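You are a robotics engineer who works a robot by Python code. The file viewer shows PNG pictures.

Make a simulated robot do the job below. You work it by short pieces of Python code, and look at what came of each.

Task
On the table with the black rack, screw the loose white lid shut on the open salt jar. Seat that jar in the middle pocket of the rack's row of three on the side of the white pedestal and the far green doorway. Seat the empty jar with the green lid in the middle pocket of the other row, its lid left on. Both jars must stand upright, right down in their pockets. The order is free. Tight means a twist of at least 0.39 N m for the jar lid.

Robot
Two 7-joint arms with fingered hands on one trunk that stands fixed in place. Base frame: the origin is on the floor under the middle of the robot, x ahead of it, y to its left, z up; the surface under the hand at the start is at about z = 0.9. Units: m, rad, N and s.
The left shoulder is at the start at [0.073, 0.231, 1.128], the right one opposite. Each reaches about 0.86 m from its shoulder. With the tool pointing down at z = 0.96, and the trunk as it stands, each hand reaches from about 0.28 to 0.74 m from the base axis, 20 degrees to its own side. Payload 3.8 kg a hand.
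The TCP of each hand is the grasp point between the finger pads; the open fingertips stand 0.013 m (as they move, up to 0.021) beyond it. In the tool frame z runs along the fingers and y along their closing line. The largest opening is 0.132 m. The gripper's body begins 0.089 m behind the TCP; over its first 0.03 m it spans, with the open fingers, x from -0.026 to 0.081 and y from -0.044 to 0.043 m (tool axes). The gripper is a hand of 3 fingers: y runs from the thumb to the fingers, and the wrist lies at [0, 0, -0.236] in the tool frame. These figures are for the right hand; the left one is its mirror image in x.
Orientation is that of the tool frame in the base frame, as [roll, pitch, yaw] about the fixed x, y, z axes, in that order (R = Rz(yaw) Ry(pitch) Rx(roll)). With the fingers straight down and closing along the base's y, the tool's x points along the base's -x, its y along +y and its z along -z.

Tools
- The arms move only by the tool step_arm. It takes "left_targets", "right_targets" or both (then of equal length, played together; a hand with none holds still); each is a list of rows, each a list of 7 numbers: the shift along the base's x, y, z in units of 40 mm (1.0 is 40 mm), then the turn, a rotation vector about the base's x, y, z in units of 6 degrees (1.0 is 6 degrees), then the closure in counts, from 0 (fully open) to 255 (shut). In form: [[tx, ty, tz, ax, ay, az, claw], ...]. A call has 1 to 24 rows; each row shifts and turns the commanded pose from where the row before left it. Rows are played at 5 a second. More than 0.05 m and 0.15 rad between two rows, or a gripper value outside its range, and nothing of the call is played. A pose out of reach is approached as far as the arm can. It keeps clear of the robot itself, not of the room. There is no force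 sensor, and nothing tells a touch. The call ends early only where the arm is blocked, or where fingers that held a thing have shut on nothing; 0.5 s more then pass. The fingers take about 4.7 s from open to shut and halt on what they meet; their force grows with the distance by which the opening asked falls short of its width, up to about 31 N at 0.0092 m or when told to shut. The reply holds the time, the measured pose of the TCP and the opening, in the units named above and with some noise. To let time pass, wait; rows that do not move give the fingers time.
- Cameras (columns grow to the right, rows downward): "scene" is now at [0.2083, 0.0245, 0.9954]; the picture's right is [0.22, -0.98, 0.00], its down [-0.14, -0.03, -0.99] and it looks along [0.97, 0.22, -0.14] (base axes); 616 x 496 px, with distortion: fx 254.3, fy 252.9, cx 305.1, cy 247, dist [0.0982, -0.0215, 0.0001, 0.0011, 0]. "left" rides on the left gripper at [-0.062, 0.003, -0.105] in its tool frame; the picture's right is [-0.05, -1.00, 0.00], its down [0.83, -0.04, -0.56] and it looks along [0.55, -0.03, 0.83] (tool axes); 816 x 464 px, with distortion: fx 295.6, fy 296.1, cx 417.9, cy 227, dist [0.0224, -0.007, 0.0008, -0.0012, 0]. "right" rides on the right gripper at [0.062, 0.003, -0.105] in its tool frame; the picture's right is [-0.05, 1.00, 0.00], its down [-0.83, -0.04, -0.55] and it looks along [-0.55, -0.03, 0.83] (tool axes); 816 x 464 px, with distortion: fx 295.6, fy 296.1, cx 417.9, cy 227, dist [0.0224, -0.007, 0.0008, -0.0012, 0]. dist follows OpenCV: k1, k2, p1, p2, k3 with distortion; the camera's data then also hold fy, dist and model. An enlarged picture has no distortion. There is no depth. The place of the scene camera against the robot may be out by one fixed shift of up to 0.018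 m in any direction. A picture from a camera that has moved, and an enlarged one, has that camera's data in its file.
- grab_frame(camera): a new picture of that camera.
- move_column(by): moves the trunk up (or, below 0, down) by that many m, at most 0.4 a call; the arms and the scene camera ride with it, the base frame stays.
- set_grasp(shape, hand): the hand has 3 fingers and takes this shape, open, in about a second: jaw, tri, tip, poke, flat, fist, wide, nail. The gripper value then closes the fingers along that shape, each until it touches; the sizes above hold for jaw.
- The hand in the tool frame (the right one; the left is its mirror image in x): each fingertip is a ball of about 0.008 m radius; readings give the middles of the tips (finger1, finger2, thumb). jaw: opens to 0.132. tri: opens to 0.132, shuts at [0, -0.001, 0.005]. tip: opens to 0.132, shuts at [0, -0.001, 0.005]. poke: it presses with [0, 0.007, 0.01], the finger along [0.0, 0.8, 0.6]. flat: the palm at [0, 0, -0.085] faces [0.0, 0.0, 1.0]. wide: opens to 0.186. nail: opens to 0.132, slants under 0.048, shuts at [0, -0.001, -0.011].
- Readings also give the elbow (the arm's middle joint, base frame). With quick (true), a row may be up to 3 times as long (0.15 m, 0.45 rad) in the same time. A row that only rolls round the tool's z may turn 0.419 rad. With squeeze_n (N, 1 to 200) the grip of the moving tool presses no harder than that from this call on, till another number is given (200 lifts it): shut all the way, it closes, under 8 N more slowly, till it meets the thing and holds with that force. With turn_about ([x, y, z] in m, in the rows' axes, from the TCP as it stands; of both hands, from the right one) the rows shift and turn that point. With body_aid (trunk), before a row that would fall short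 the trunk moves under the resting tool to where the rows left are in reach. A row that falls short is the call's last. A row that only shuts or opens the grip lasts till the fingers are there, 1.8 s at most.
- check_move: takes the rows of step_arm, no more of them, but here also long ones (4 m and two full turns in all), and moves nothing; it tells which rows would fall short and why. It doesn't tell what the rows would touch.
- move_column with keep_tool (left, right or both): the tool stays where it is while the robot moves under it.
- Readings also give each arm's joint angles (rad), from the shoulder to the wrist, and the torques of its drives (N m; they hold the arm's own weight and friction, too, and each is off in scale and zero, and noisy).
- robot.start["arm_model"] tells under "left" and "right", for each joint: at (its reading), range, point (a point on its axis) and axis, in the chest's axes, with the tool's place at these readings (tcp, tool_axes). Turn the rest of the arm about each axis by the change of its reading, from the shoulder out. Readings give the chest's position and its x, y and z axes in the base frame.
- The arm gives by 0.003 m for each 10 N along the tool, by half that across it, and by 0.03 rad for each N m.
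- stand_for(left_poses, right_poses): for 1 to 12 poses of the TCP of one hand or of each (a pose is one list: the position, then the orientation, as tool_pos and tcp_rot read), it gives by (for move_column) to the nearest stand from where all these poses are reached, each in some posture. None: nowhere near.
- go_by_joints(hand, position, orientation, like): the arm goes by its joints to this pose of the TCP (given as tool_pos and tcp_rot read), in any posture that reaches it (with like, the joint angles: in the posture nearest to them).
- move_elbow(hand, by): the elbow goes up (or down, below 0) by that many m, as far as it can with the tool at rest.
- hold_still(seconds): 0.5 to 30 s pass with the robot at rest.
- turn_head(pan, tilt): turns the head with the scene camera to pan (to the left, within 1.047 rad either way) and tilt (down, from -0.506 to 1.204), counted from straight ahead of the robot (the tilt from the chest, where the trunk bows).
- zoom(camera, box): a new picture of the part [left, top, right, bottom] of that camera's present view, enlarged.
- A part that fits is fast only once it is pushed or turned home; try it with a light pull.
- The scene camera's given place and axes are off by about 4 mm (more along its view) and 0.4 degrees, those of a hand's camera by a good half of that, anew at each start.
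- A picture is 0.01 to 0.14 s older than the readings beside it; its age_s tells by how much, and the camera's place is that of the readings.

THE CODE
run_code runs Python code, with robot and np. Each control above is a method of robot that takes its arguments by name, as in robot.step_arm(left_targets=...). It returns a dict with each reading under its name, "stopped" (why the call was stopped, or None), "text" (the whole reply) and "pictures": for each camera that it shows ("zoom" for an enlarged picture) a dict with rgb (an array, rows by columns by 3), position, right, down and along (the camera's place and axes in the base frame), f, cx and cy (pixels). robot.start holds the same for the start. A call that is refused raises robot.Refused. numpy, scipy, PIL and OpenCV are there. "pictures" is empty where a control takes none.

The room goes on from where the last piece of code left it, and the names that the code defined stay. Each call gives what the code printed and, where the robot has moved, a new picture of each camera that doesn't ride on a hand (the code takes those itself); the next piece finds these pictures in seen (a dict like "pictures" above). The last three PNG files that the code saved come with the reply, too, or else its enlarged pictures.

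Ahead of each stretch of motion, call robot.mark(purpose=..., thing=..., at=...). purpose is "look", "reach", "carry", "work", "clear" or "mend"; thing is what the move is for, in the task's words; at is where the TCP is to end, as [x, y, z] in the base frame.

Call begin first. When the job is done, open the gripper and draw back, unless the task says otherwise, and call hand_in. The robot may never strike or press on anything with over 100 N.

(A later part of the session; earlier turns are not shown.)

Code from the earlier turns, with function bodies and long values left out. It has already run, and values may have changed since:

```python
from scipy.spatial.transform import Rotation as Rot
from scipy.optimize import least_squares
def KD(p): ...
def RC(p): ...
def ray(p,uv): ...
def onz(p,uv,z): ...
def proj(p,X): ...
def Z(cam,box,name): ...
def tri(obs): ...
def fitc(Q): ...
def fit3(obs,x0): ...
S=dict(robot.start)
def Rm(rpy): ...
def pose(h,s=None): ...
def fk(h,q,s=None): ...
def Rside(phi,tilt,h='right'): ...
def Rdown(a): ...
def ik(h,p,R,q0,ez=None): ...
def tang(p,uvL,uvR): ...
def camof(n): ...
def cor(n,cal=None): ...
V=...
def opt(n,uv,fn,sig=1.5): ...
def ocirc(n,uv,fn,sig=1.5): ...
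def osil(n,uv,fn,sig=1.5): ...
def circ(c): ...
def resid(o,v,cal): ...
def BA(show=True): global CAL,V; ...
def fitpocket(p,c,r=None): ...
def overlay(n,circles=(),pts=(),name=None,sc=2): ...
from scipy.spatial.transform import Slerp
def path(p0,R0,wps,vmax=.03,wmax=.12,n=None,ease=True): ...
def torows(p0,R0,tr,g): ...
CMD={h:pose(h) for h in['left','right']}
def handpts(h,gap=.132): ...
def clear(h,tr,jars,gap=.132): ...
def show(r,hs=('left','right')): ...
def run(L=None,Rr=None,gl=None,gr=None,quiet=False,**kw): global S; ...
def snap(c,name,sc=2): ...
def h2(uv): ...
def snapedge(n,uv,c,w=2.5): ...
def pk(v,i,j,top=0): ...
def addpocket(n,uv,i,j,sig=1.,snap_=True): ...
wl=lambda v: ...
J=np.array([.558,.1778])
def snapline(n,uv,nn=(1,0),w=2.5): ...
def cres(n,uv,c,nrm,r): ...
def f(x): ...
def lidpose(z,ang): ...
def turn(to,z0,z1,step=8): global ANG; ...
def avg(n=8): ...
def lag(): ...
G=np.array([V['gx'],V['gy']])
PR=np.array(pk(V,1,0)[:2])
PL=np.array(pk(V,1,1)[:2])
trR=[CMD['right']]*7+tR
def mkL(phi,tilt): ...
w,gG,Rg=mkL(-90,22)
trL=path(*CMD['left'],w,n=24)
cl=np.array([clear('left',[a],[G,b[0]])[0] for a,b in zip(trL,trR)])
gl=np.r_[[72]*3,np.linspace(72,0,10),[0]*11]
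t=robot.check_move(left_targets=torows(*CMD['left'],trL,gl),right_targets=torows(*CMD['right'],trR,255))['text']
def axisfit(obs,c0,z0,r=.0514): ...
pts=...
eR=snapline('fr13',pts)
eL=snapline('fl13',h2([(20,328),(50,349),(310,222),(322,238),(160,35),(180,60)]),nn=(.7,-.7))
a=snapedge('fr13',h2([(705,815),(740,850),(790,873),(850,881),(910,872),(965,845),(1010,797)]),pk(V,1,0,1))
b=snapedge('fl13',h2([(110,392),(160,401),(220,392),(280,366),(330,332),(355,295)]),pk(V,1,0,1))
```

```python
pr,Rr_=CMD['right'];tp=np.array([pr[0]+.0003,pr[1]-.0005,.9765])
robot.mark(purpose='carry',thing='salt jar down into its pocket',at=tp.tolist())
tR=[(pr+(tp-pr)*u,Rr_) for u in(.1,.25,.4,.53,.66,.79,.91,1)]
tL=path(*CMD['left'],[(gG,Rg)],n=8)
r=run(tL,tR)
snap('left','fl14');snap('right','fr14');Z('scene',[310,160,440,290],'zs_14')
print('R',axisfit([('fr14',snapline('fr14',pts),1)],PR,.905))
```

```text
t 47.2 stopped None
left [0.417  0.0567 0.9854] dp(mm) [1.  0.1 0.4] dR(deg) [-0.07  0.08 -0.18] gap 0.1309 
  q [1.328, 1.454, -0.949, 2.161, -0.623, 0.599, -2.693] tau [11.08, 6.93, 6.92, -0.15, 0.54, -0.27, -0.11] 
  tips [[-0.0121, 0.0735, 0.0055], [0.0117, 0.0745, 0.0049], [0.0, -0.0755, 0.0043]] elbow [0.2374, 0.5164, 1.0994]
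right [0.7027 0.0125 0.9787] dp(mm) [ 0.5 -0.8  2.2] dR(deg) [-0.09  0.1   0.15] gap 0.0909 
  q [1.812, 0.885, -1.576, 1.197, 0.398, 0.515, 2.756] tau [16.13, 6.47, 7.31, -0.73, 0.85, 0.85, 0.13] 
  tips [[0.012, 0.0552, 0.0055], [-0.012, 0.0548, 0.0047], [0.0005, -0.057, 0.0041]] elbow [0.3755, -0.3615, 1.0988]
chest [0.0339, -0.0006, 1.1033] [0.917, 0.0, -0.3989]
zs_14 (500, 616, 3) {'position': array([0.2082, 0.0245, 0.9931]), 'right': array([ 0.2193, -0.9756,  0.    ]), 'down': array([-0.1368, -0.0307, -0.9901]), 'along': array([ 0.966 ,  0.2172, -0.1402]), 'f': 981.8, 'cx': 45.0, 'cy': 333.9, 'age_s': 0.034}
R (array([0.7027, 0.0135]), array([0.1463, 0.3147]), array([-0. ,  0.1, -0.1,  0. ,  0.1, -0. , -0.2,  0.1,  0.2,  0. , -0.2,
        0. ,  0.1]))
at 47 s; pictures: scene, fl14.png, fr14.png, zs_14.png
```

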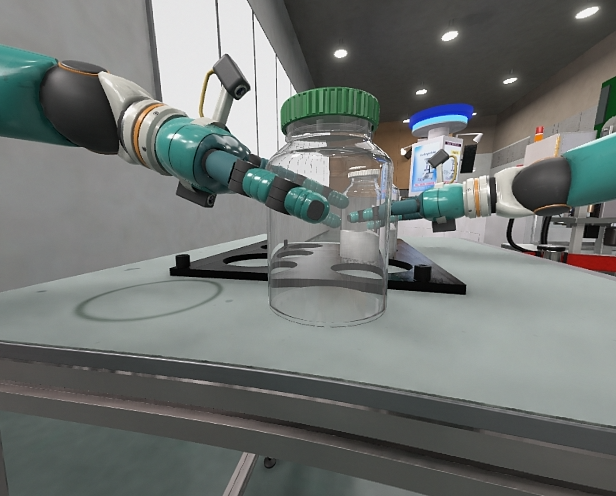

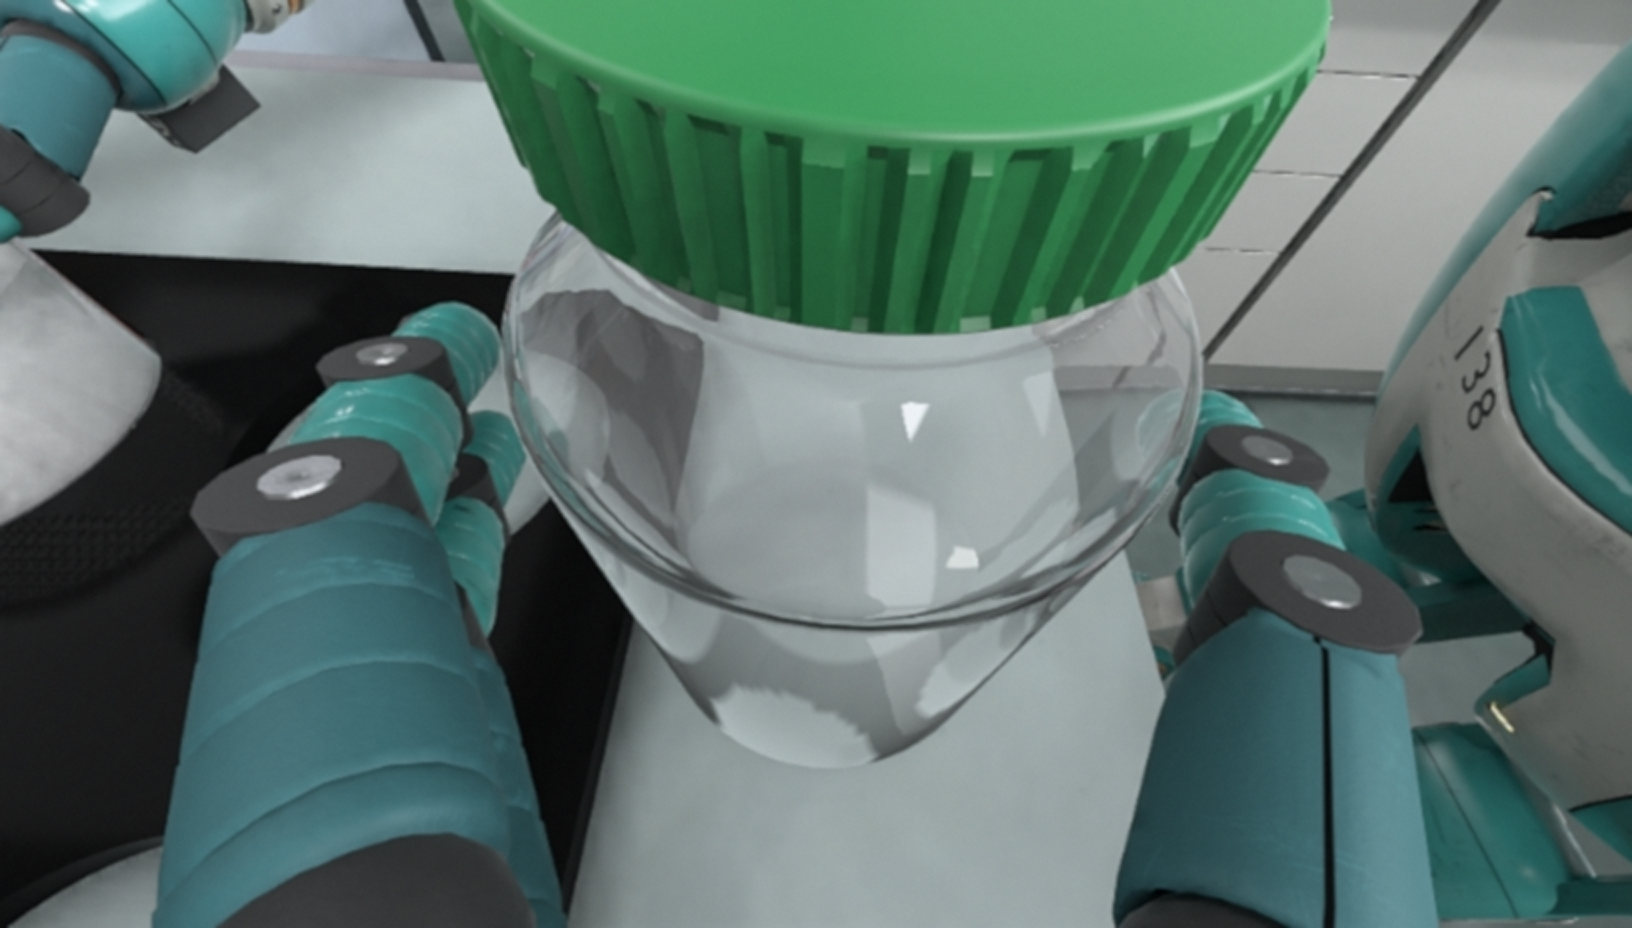

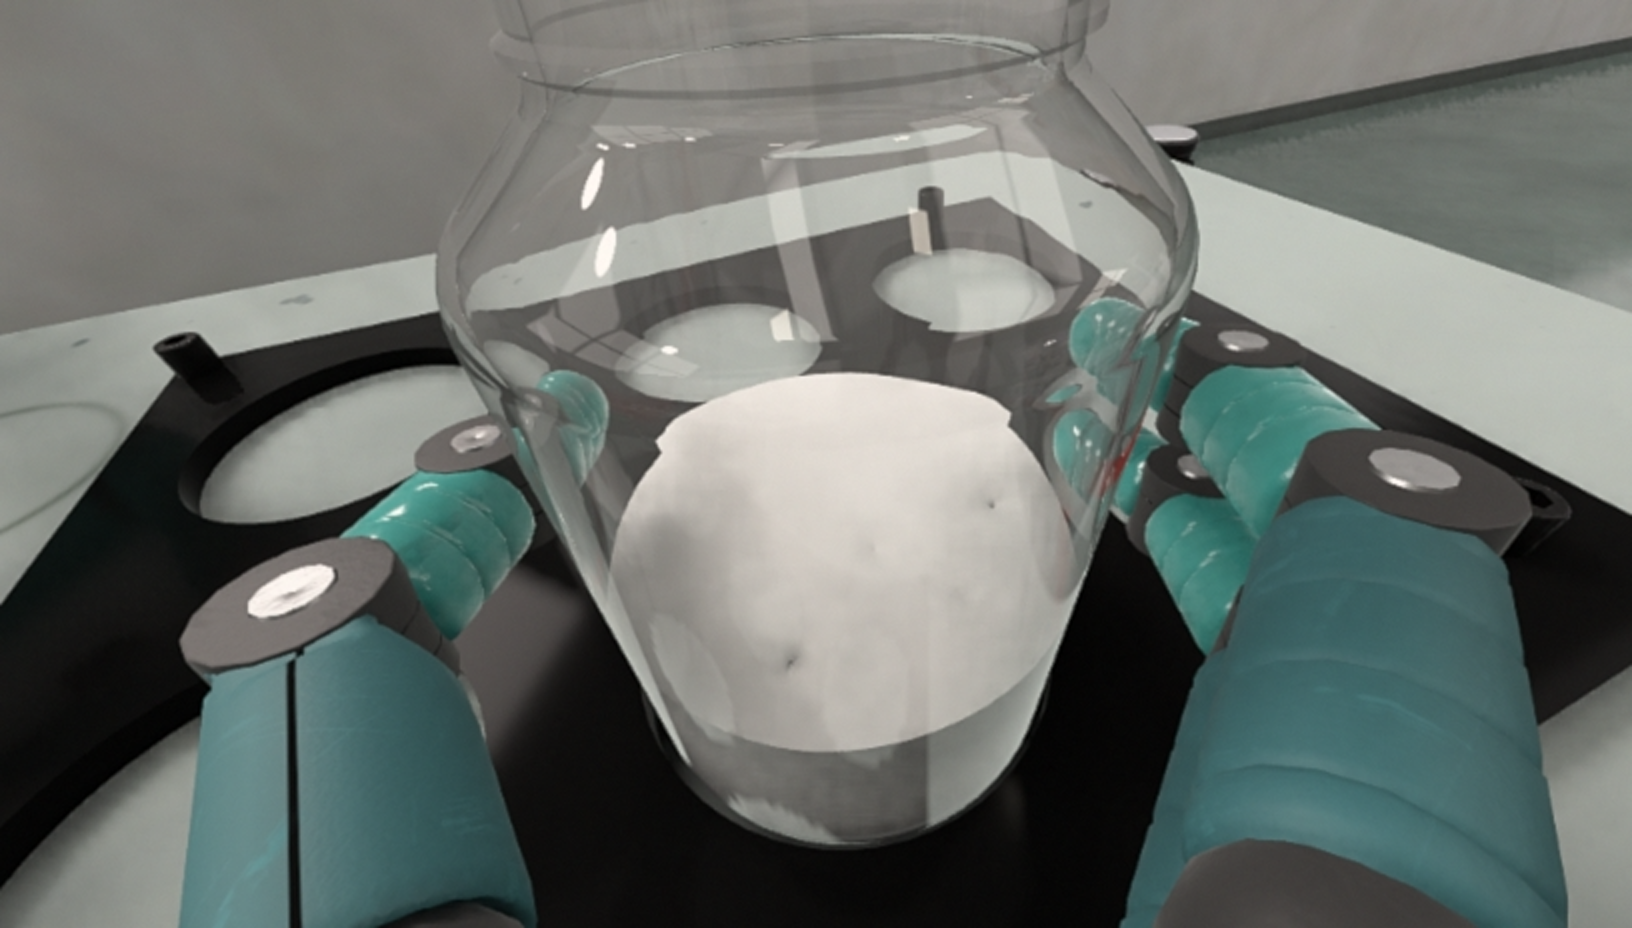

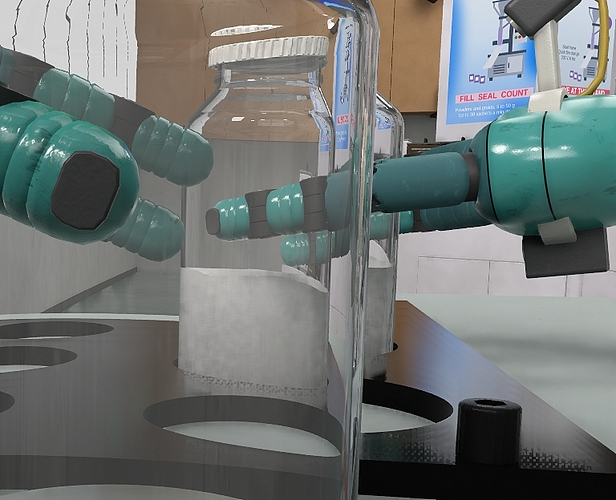

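```python
pr,Rr_=CMD['right'];back=pr-.125*Rr_[:,2]+[0,0,.025]
robot.mark(purpose='clear',thing='salt jar (right hand), while the left grips the empty jar with the green lid',at=back.tolist())
pl=CMD['left'][0]+[-.0007,0,0]
r=run([(pl,Rg)]*2,[(pr+[0,0,.001],Rr_)]*2,gl=[30,255],gr=[60,0])
ptsG=h2([(570,525),(600,570),(620,600),(660,652),(695,700),(1090,582),(1050,622),(1010,660),(970,697)])
snap('left','fl15');print(axisfit([('fl15',snapline('fl15',ptsG),1)],G,.905),axisfit([('fl14',snapline('fl14',ptsG),1)],G,.905))
snap('right','fr15')
Rg2=Rside(-55,22,'left')
trL=path(*CMD['left'],[(pl+[0,0,.03],Rg),((.50,.10,1.028),Rside(-80,22,'left')),((*PL,1.008),Rg2)],n=20,vmax=.018)
tR=path(*CMD['right'],[(pr-.06*Rr_[:,2]+[0,0,.003],Rr_),(back,Rr_)],n=9);trR=tR+[tR[-1]]*11
print(clear('left',trL,[PR],.1).T,[round(float(np.linalg.norm(a[0][:2]-PR)),3) for a in trL]);print(np.array([a[0] for a in trL]))
print(robot.check_move(left_targets=torows(*CMD['left'],trL,255),right_targets=torows(*CMD['right'],trR,0))['text'])
```

```text
t 50.2 stopped None
left [0.4163 0.0578 0.9868] dp(mm) [1.  1.2 1.8] dR(deg) [-0.07  0.03 -0.07] gap 0.0928 
  q [1.328, 1.456, -0.949, 2.164, -0.625, 0.595, -2.691] tau [11.35, 7.4, 6.98, -0.35, 0.51, -0.53, -0.02] 
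  tips [[-0.0117, 0.0552, 0.0043], [0.0118, 0.0546, 0.0053], [0.0004, -0.0564, 0.0041]] elbow [0.2403, 0.5154, 1.1013]
right [0.702  0.012  0.9772] dp(mm) [-0.2 -1.3 -0.3] dR(deg) [-0.22  0.24  0.03] gap 0.1319 
  q [1.81, 0.883, -1.578, 1.194, 0.4, 0.517, 2.756] tau [14.79, 5.33, 5.88, -0.93, 0.52, 0.65, 0.01] 
  tips [[0.0127, 0.0743, 0.0055], [-0.0118, 0.0743, 0.0047], [-0.0009, -0.0753, 0.0041]] elbow [0.3751, -0.3598, 1.0995]
chest [0.0336, -0.0006, 1.1033] [0.9171, 0.0, -0.3988]
(array([0.4154, 0.0552]), array([-0.2306,  0.8229]), array([-0. ,  0.2,  0.2, -0.8,  0.4, -0.2, -0. ,  0.4, -0.2, -0. ,  0.1])) (array([0.4164, 0.0555]), array([0.2006, 0.2447]), array([ 0. ,  0.1,  0.2, -0.7,  0.4, -0. , -0. ,  0.1, -0.1,  0. ,  0. ]))
[[0.168  0.168  0.1667 0.157  0.1411 0.1238 0.1089 0.0985 0.091  0.0861
  0.0838 0.0838 0.0842 0.0873 0.0929 0.0848 0.0768 0.0715 0.0688 0.0672]
 [0.0538 0.0687 0.078  0.0823 0.0855 0.0876 0.0887 0.0889 0.0888 0.0885
  0.088  0.0872 0.0861 0.0846 0.0826 0.0801 0.077  0.0733 0.0704 0.0689]] [0.29, 0.29, 0.289, 0.279, 0.263, 0.245, 0.228, 0.214, 0.202, 0.191, 0.181, 0.173, 0.166, 0.161, 0.157, 0.156, 0.157, 0.16, 0.163, 0.164]
[[0.4153 0.0566 0.993 ]
 [0.4153 0.0566 1.0078]
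 [0.4165 0.0572 1.0172]
 [0.4269 0.0628 1.0214]
 [0.445  0.0725 1.0246]
 [0.4669 0.0838 1.0267]
 [0.4886 0.0947 1.0278]
 [0.5069 0.1031 1.028 ]
 [0.5242 0.1108 1.0279]
 [0.5415 0.1183 1.0276]
 [0.559  0.1257 1.0271]
 [0.5765 0.133  1.0263]
 [0.5942 0.1401 1.0252]
 [0.6119 0.147  1.0237]
 [0.6297 0.1537 1.0217]
 [0.6477 0.1602 1.0192]
 [0.6657 0.1665 1.0161]
 [0.6839 0.1725 1.0124]
 [0.6961 0.1764 1.0095]
 [0.7022 0.1783 1.008 ]]
every row is in reach
left fingertips at the last pose, as now bent (base frame): [[0.753, 0.202, 1.018], [0.748, 0.21, 0.996], [0.658, 0.143, 1.008]]
right fingertips at the last pose, as now bent (base frame): [[0.727, -0.123, 1.03], [0.726, -0.127, 1.006], [0.587, -0.07, 1.018]]
at 50 s; pictures: scene, fl15.png, fr15.png
```

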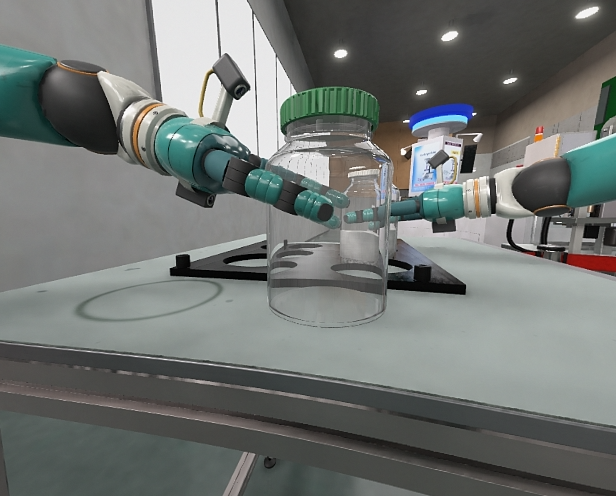

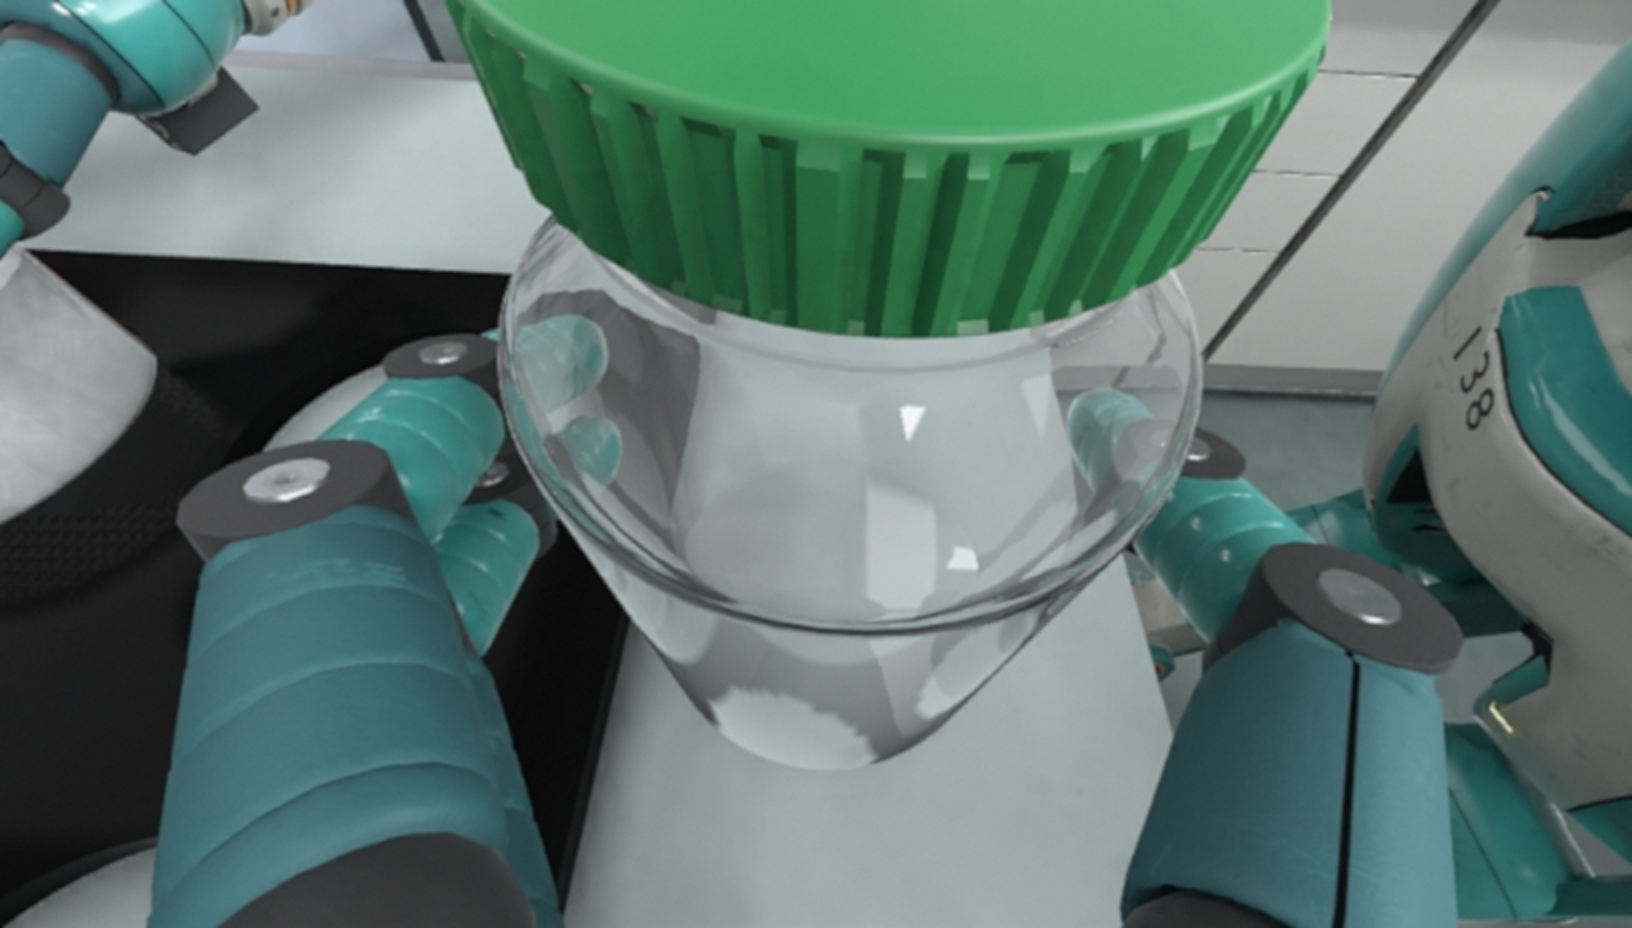

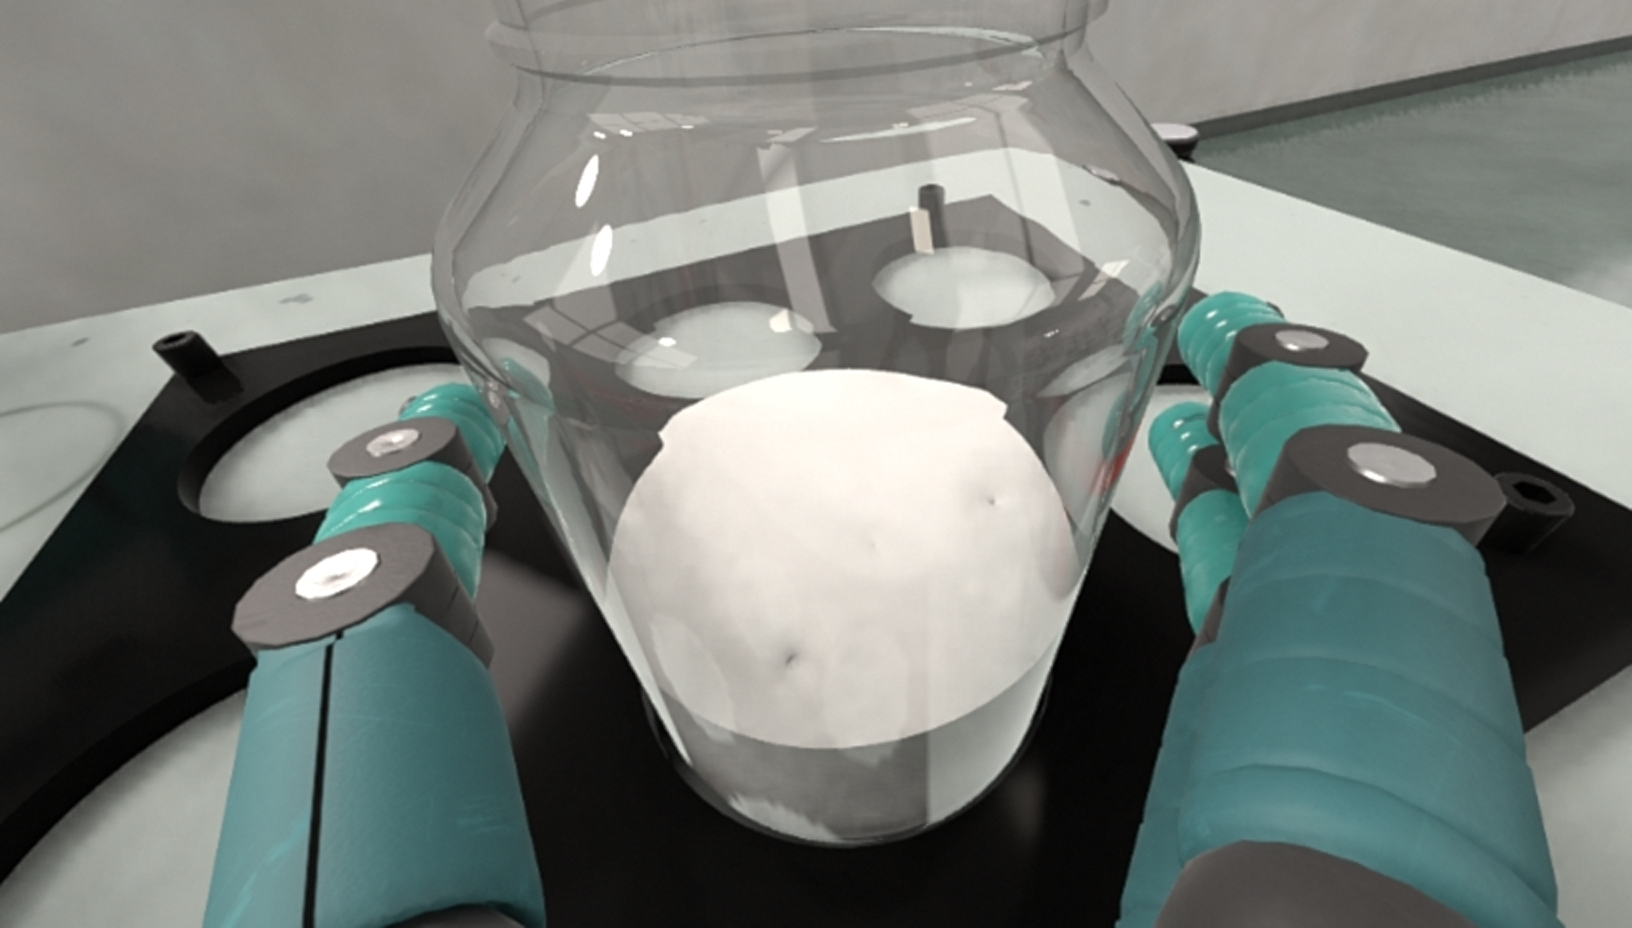

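```python
robot.mark(purpose='carry',thing='empty jar with the green lid to the middle pocket of the other row',at=[float(PL[0]),float(PL[1]),1.008])
r=run(trL,trR,gl=255,gr=0)
snap('left','fl16');snap('right','fr16');Z('scene',[240,145,340,275],'zs_16')
overlay('zs_16',[pk(V,1,1,1)],name='zs_16')
print(axisfit([('fl16',snapline('fl16',ptsG),1)],PL,.925))
```

```text
t 54.6 stopped None
left [0.703 0.179 1.009] dp(mm) [0.8 0.7 1. ] dR(deg) [ 0.05  0.21 -0.33] gap 0.0928 
  q [1.543, 1.251, -1.033, 1.381, -0.752, 0.614, -2.51] tau [18.35, 8.63, 9.47, 0.45, 0.86, -1.07, -0.08] 
  tips [[-0.0117, 0.0552, 0.0043], [0.0118, 0.0546, 0.0053], [0.0, -0.0571, 0.0047]] elbow [0.3005, 0.4734, 1.0987]
right [ 0.6564 -0.1021  1.0177] dp(mm) [ 0.6 -0.7 -1.2] dR(deg) [-0.06  0.19  0.03] gap 0.1319 
  q [1.824, 1.246, -1.602, 1.468, 0.374, 0.604, 2.796] tau [12.42, 5.76, 7.16, -1.22, 0.69, 0.58, -0.03] 
  tips [[0.0127, 0.0743, 0.0055], [-0.0118, 0.0743, 0.0047], [-0.0009, -0.0753, 0.0041]] elbow [0.3179, -0.454, 1.1377]
chest [0.0339, -0.0005, 1.1035] [0.9171, 0.0, -0.3986]
zs_16 (500, 616, 3) {'position': array([0.2084, 0.0246, 0.9934]), 'right': array([ 0.2193, -0.9756,  0.    ]), 'down': array([-0.137 , -0.0308, -0.9901]), 'along': array([ 0.966 ,  0.2172, -0.1404]), 'f': 985.8, 'cx': 366.0, 'cy': 391.6, 'age_s': 0.051}
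(array([0.7029, 0.1798]), array([ 0.2063, -0.0243]), array([-0.1,  0. ,  0. ,  0. , -0. , -0.1,  0.1, -0. ,  0. ,  0. , -0. ]))
at 55 s; pictures: scene, fl16.png, fr16.png, zs_16.png
```

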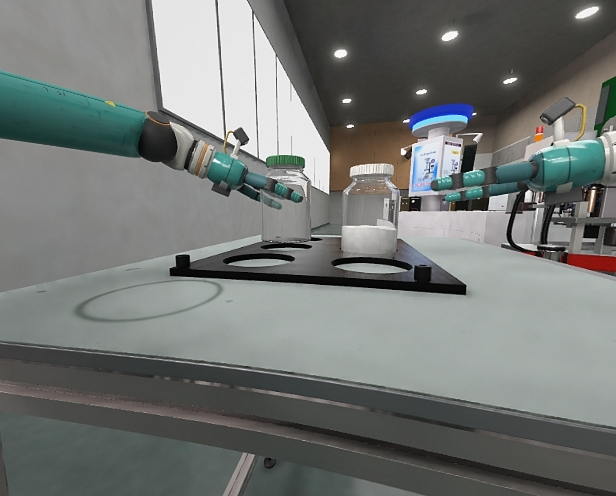

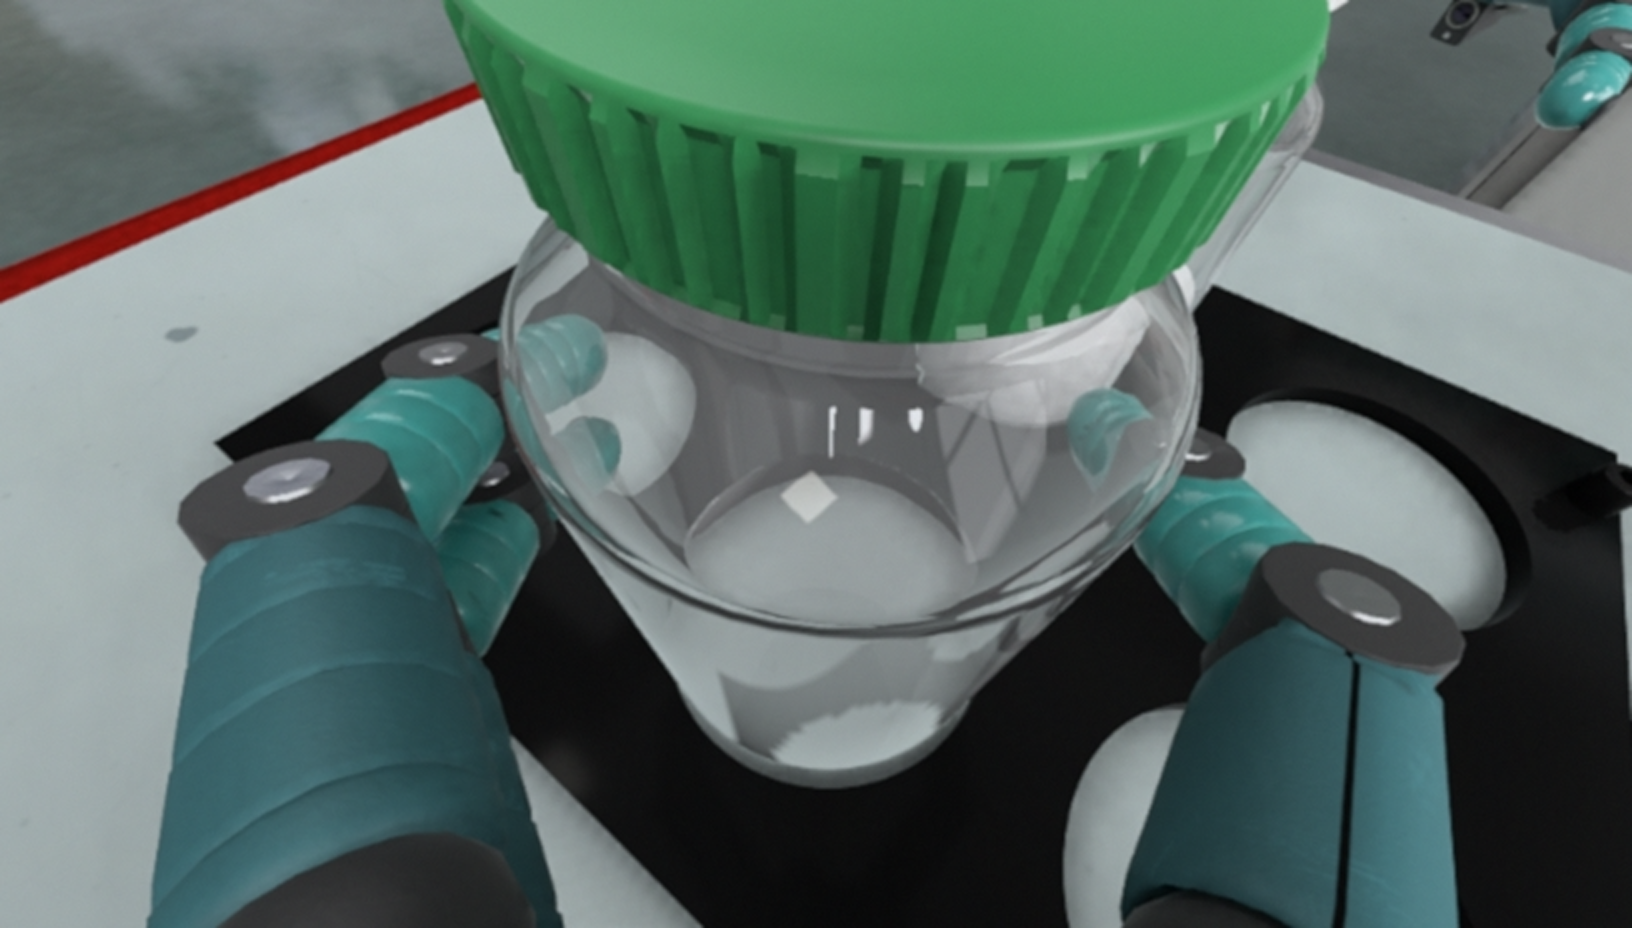

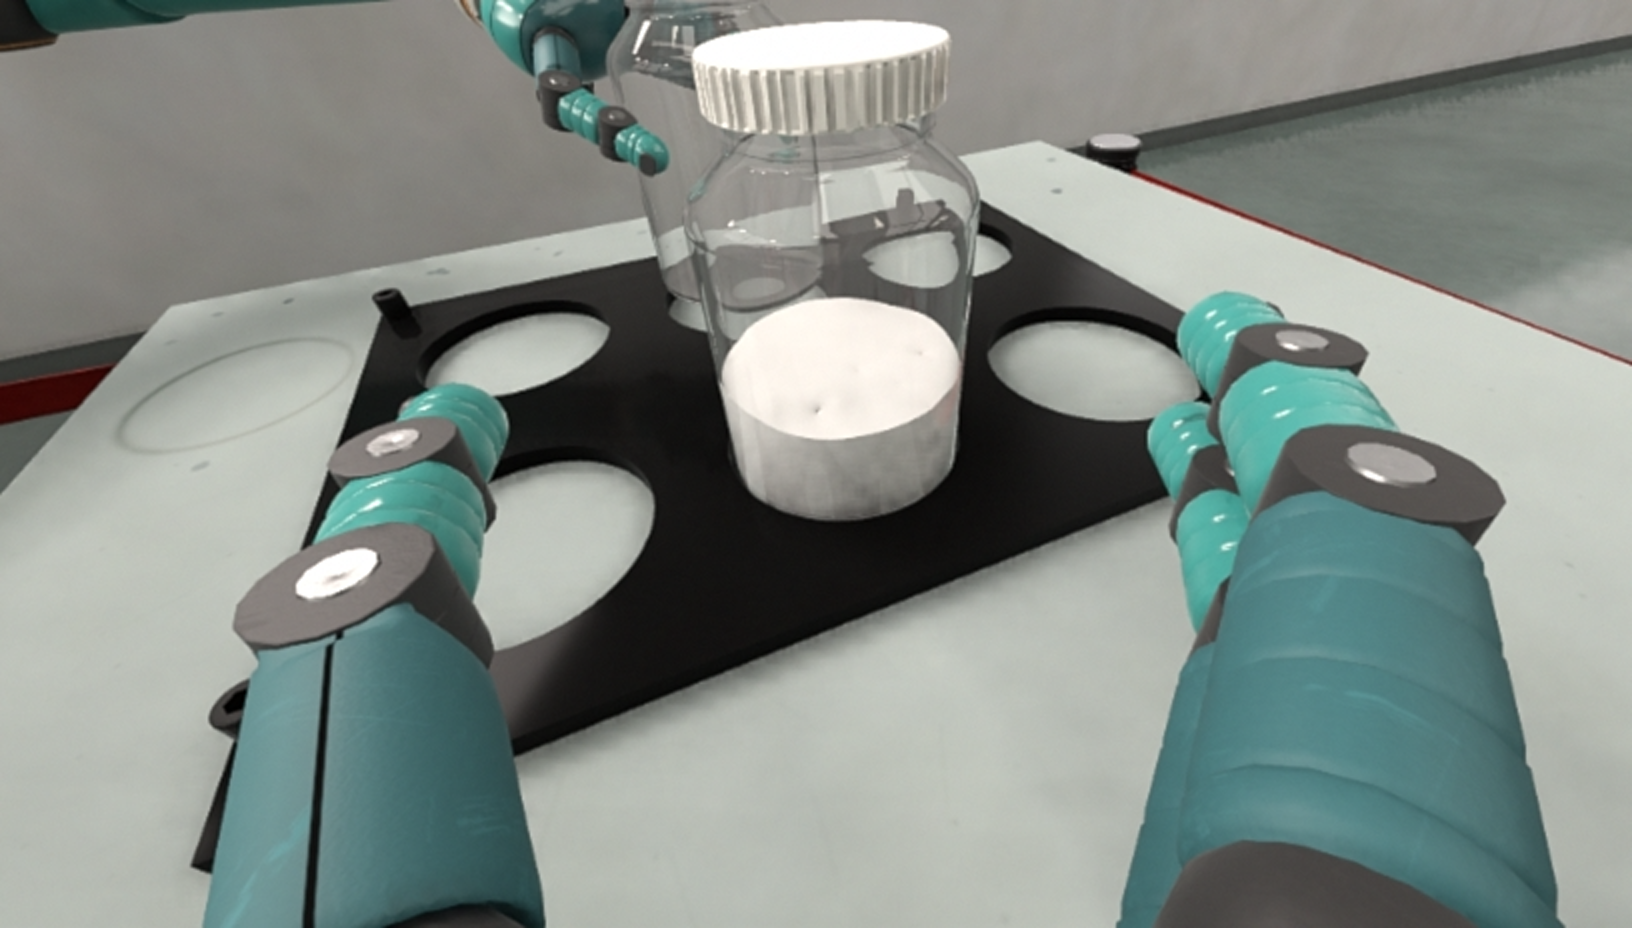

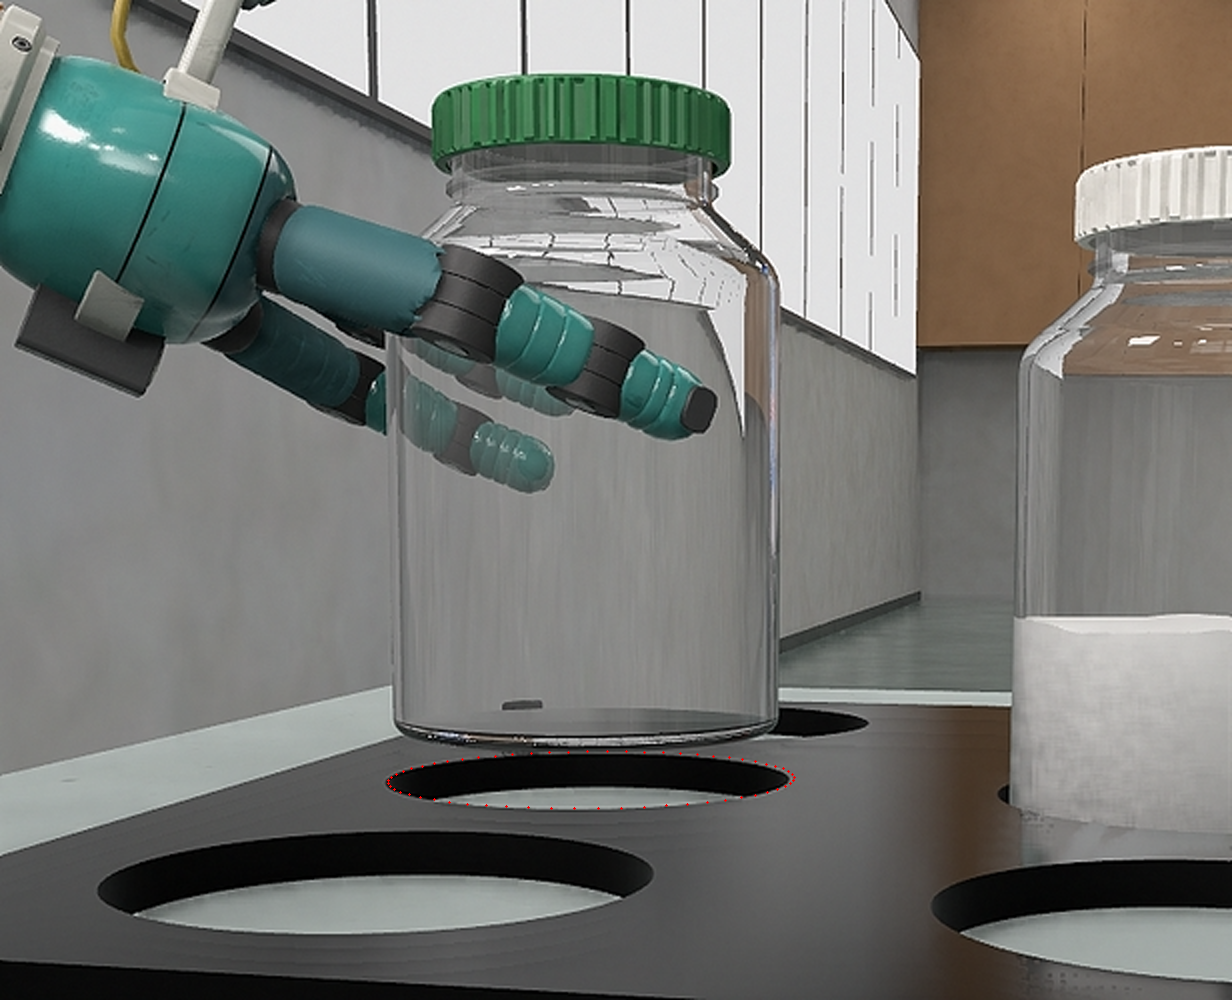

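```python
p,R=CMD['left'];tp=np.array([p[0]-.0005,p[1]-.0012,.9835])
robot.mark(purpose='carry',thing='empty jar with the green lid down into its pocket',at=tp.tolist())
r=run([(np.r_[p[:2]+(tp-p)[:2]*min(1,3*u),p[2]+(tp[2]-p[2])*u],R) for u in(.12,.3,.46,.6,.74,.88,1)])
snap('left','fl17');Z('scene',[245,150,415,280],'zs_17')
overlay('zs_17',[(*PL,1.063,.0375),(*PR,1.063,.0375)],name='zs_17')
print(axisfit([('fl17',snapline('fl17',ptsG),1)],PL,.905))
```

```text
t 56.4 stopped None
left [0.7018 0.1788 0.9871] dp(mm) [0.1 1.7 3.6] dR(deg) [-0.04  0.04 -0.35] gap 0.0928 
  q [1.503, 1.236, -1.045, 1.381, -0.719, 0.581, -2.573] tau [16.93, 8.02, 8.14, 0.0, 0.56, -0.62, -0.03] 
  tips [[-0.0117, 0.0552, 0.0043], [0.0118, 0.0546, 0.0053], [0.0, -0.0571, 0.0047]] elbow [0.3018, 0.4713, 1.0917]
right [ 0.6559 -0.1023  1.0181] dp(mm) [ 0.1 -0.9 -0.8] dR(deg) [-0.12  0.19  0.09] gap 0.1319 
  q [1.819, 1.244, -1.602, 1.466, 0.374, 0.606, 2.793] tau [12.25, 5.02, 6.47, -0.64, 0.6, 0.56, -0.08] 
  tips [[0.0127, 0.0743, 0.0055], [-0.0118, 0.0743, 0.0047], [-0.0009, -0.0753, 0.0041]] elbow [0.3149, -0.4519, 1.1416]
chest [0.0321, -0.0, 1.1045] [0.9181, 0.0, -0.3962]
zs_17 (500, 616, 3) {'position': array([0.2081, 0.0245, 0.9946]), 'right': array([ 0.2193, -0.9757,  0.    ]), 'down': array([-0.1365, -0.0307, -0.9902]), 'along': array([ 0.9661,  0.2172, -0.1399]), 'f': 935.4, 'cx': 219.5, 'cy': 366.1, 'age_s': 0.039}
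(array([0.7015, 0.1782]), array([ 0.3894, -0.0646]), array([-0.1,  0. ,  0. ,  0.1, -0.1,  0. ,  0.1, -0.2,  0.1,  0.1, -0. ]))
at 56 s; pictures: scene, fl17.png, zs_17.png
```

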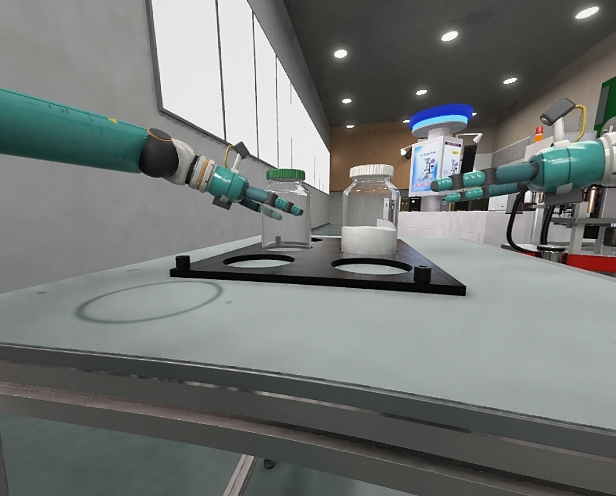

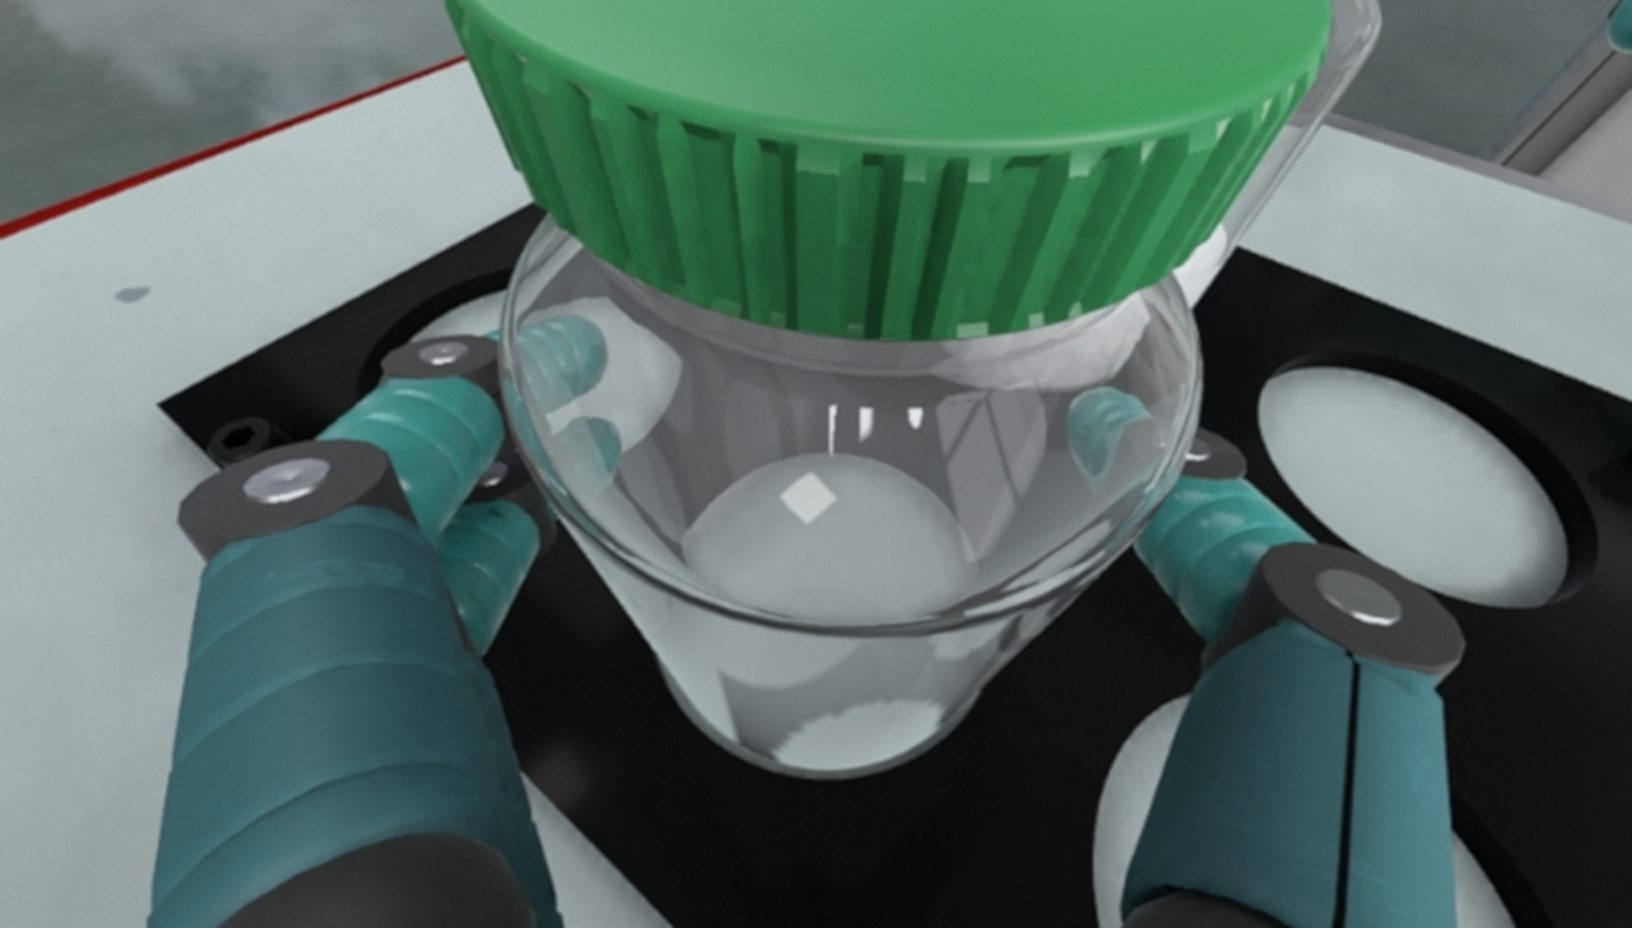

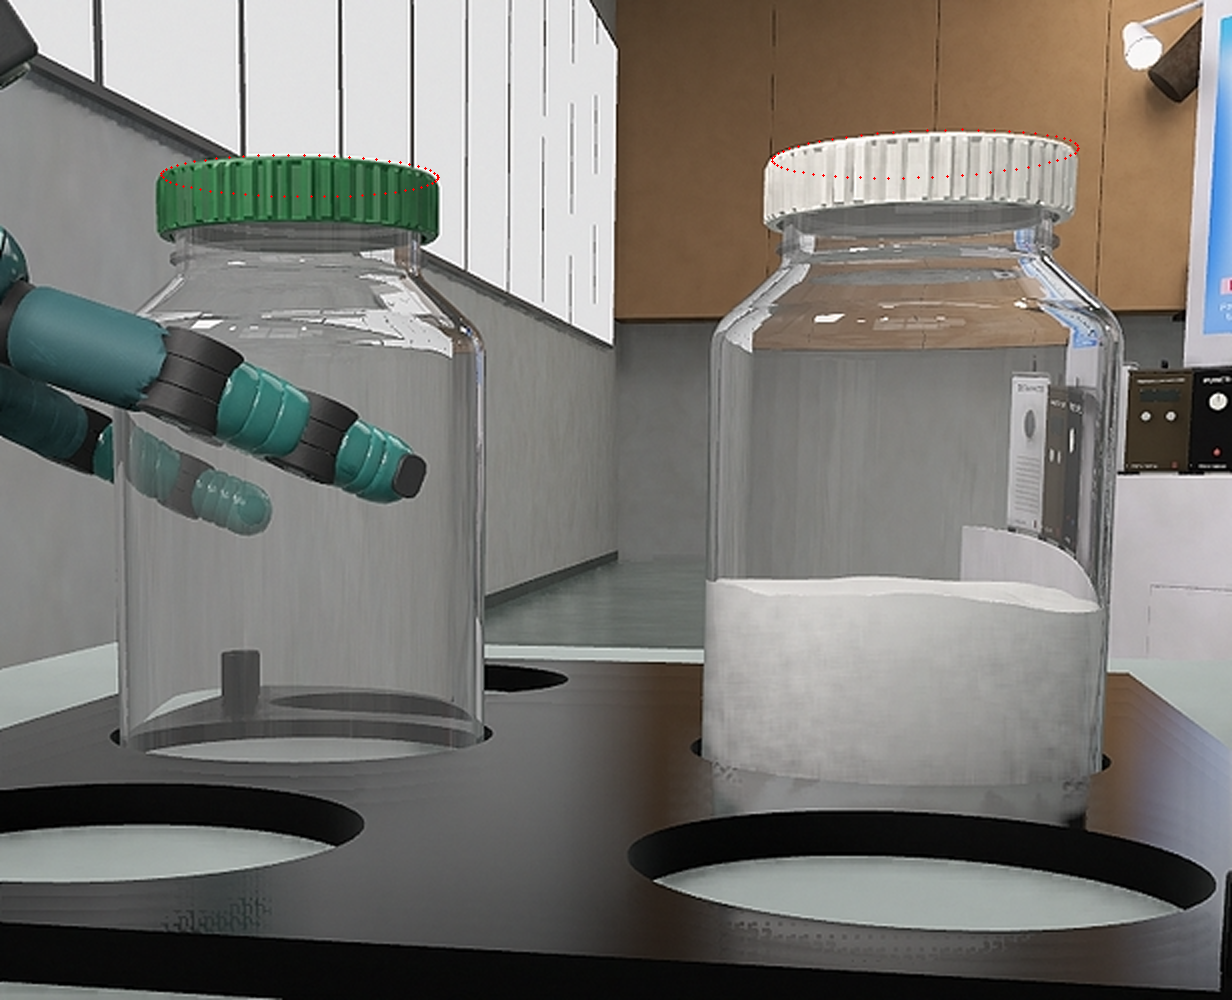

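```python
p,R=CMD['left'];back=p-.15*R[:,2]+[0,0,.01]
robot.mark(purpose='clear',thing='empty jar with the green lid',at=back.tolist())
r=run([(p+[0,0,.001],R)]*2,gl=[60,0],quiet=True);print(r['left_finger_gap'])
tr=path(*CMD['left'],[(back,R)],vmax=.025)
t=robot.check_move(left_targets=torows(*CMD['left'],tr,0))['text'];print(t)
if t.startswith('every') and r['left_finger_gap']>.125: r=run(tr)
snap('left','fl18');snap('right','fr18');Z('scene',[245,150,415,280],'zs_18')
overlay('zs_18',[(*PL,1.063,.0375),(*PR,1.063,.0375)],name='zs_18')
```

```text
0.132
every row is in reach
left fingertips at the last pose, as now bent (base frame): [[0.688, 0.326, 1.06], [0.683, 0.334, 1.038], [0.563, 0.246, 1.05]]
t 60.1 stopped None
left [0.6227 0.2907 1.0503] dp(mm) [ 0.8 -0.3  0.6] dR(deg) [-0.03  0.02 -0.24] gap 0.132 
  q [1.297, 1.602, -0.824, 1.55, -0.501, 0.754, -2.672] tau [11.97, 9.95, 7.32, -0.98, 0.56, -0.29, 0.0] 
  tips [[-0.0114, 0.0745, 0.0049], [0.0118, 0.0743, 0.0051], [0.0002, -0.0747, 0.004]] elbow [0.2059, 0.5301, 1.1347]
right [ 0.656  -0.1022  1.0177] dp(mm) [ 0.2 -0.8 -1.2] dR(deg) [-0.17  0.22  0.09] gap 0.1319 
  q [1.819, 1.244, -1.602, 1.466, 0.374, 0.606, 2.793] tau [12.61, 5.61, 6.42, -0.41, 0.64, 0.53, 0.06] 
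  tips [[0.0127, 0.0743, 0.0055], [-0.0118, 0.0743, 0.0047], [-0.0009, -0.0753, 0.0041]] elbow [0.3136, -0.4545, 1.1349]
chest [0.0323, -0.0, 1.1044] [0.918, 0.0, -0.3965]
zs_18 (500, 616, 3) {'position': array([0.2082, 0.0245, 0.9944]), 'right': array([ 0.2194, -0.9756,  0.    ]), 'down': array([-0.1366, -0.0307, -0.9901]), 'along': array([ 0.966 ,  0.2172, -0.14  ]), 'f': 935.4, 'cx': 219.5, 'cy': 366.1, 'age_s': 0.047}
at 60 s; pictures: scene, fl18.png, fr18.png, zs_18.png
```

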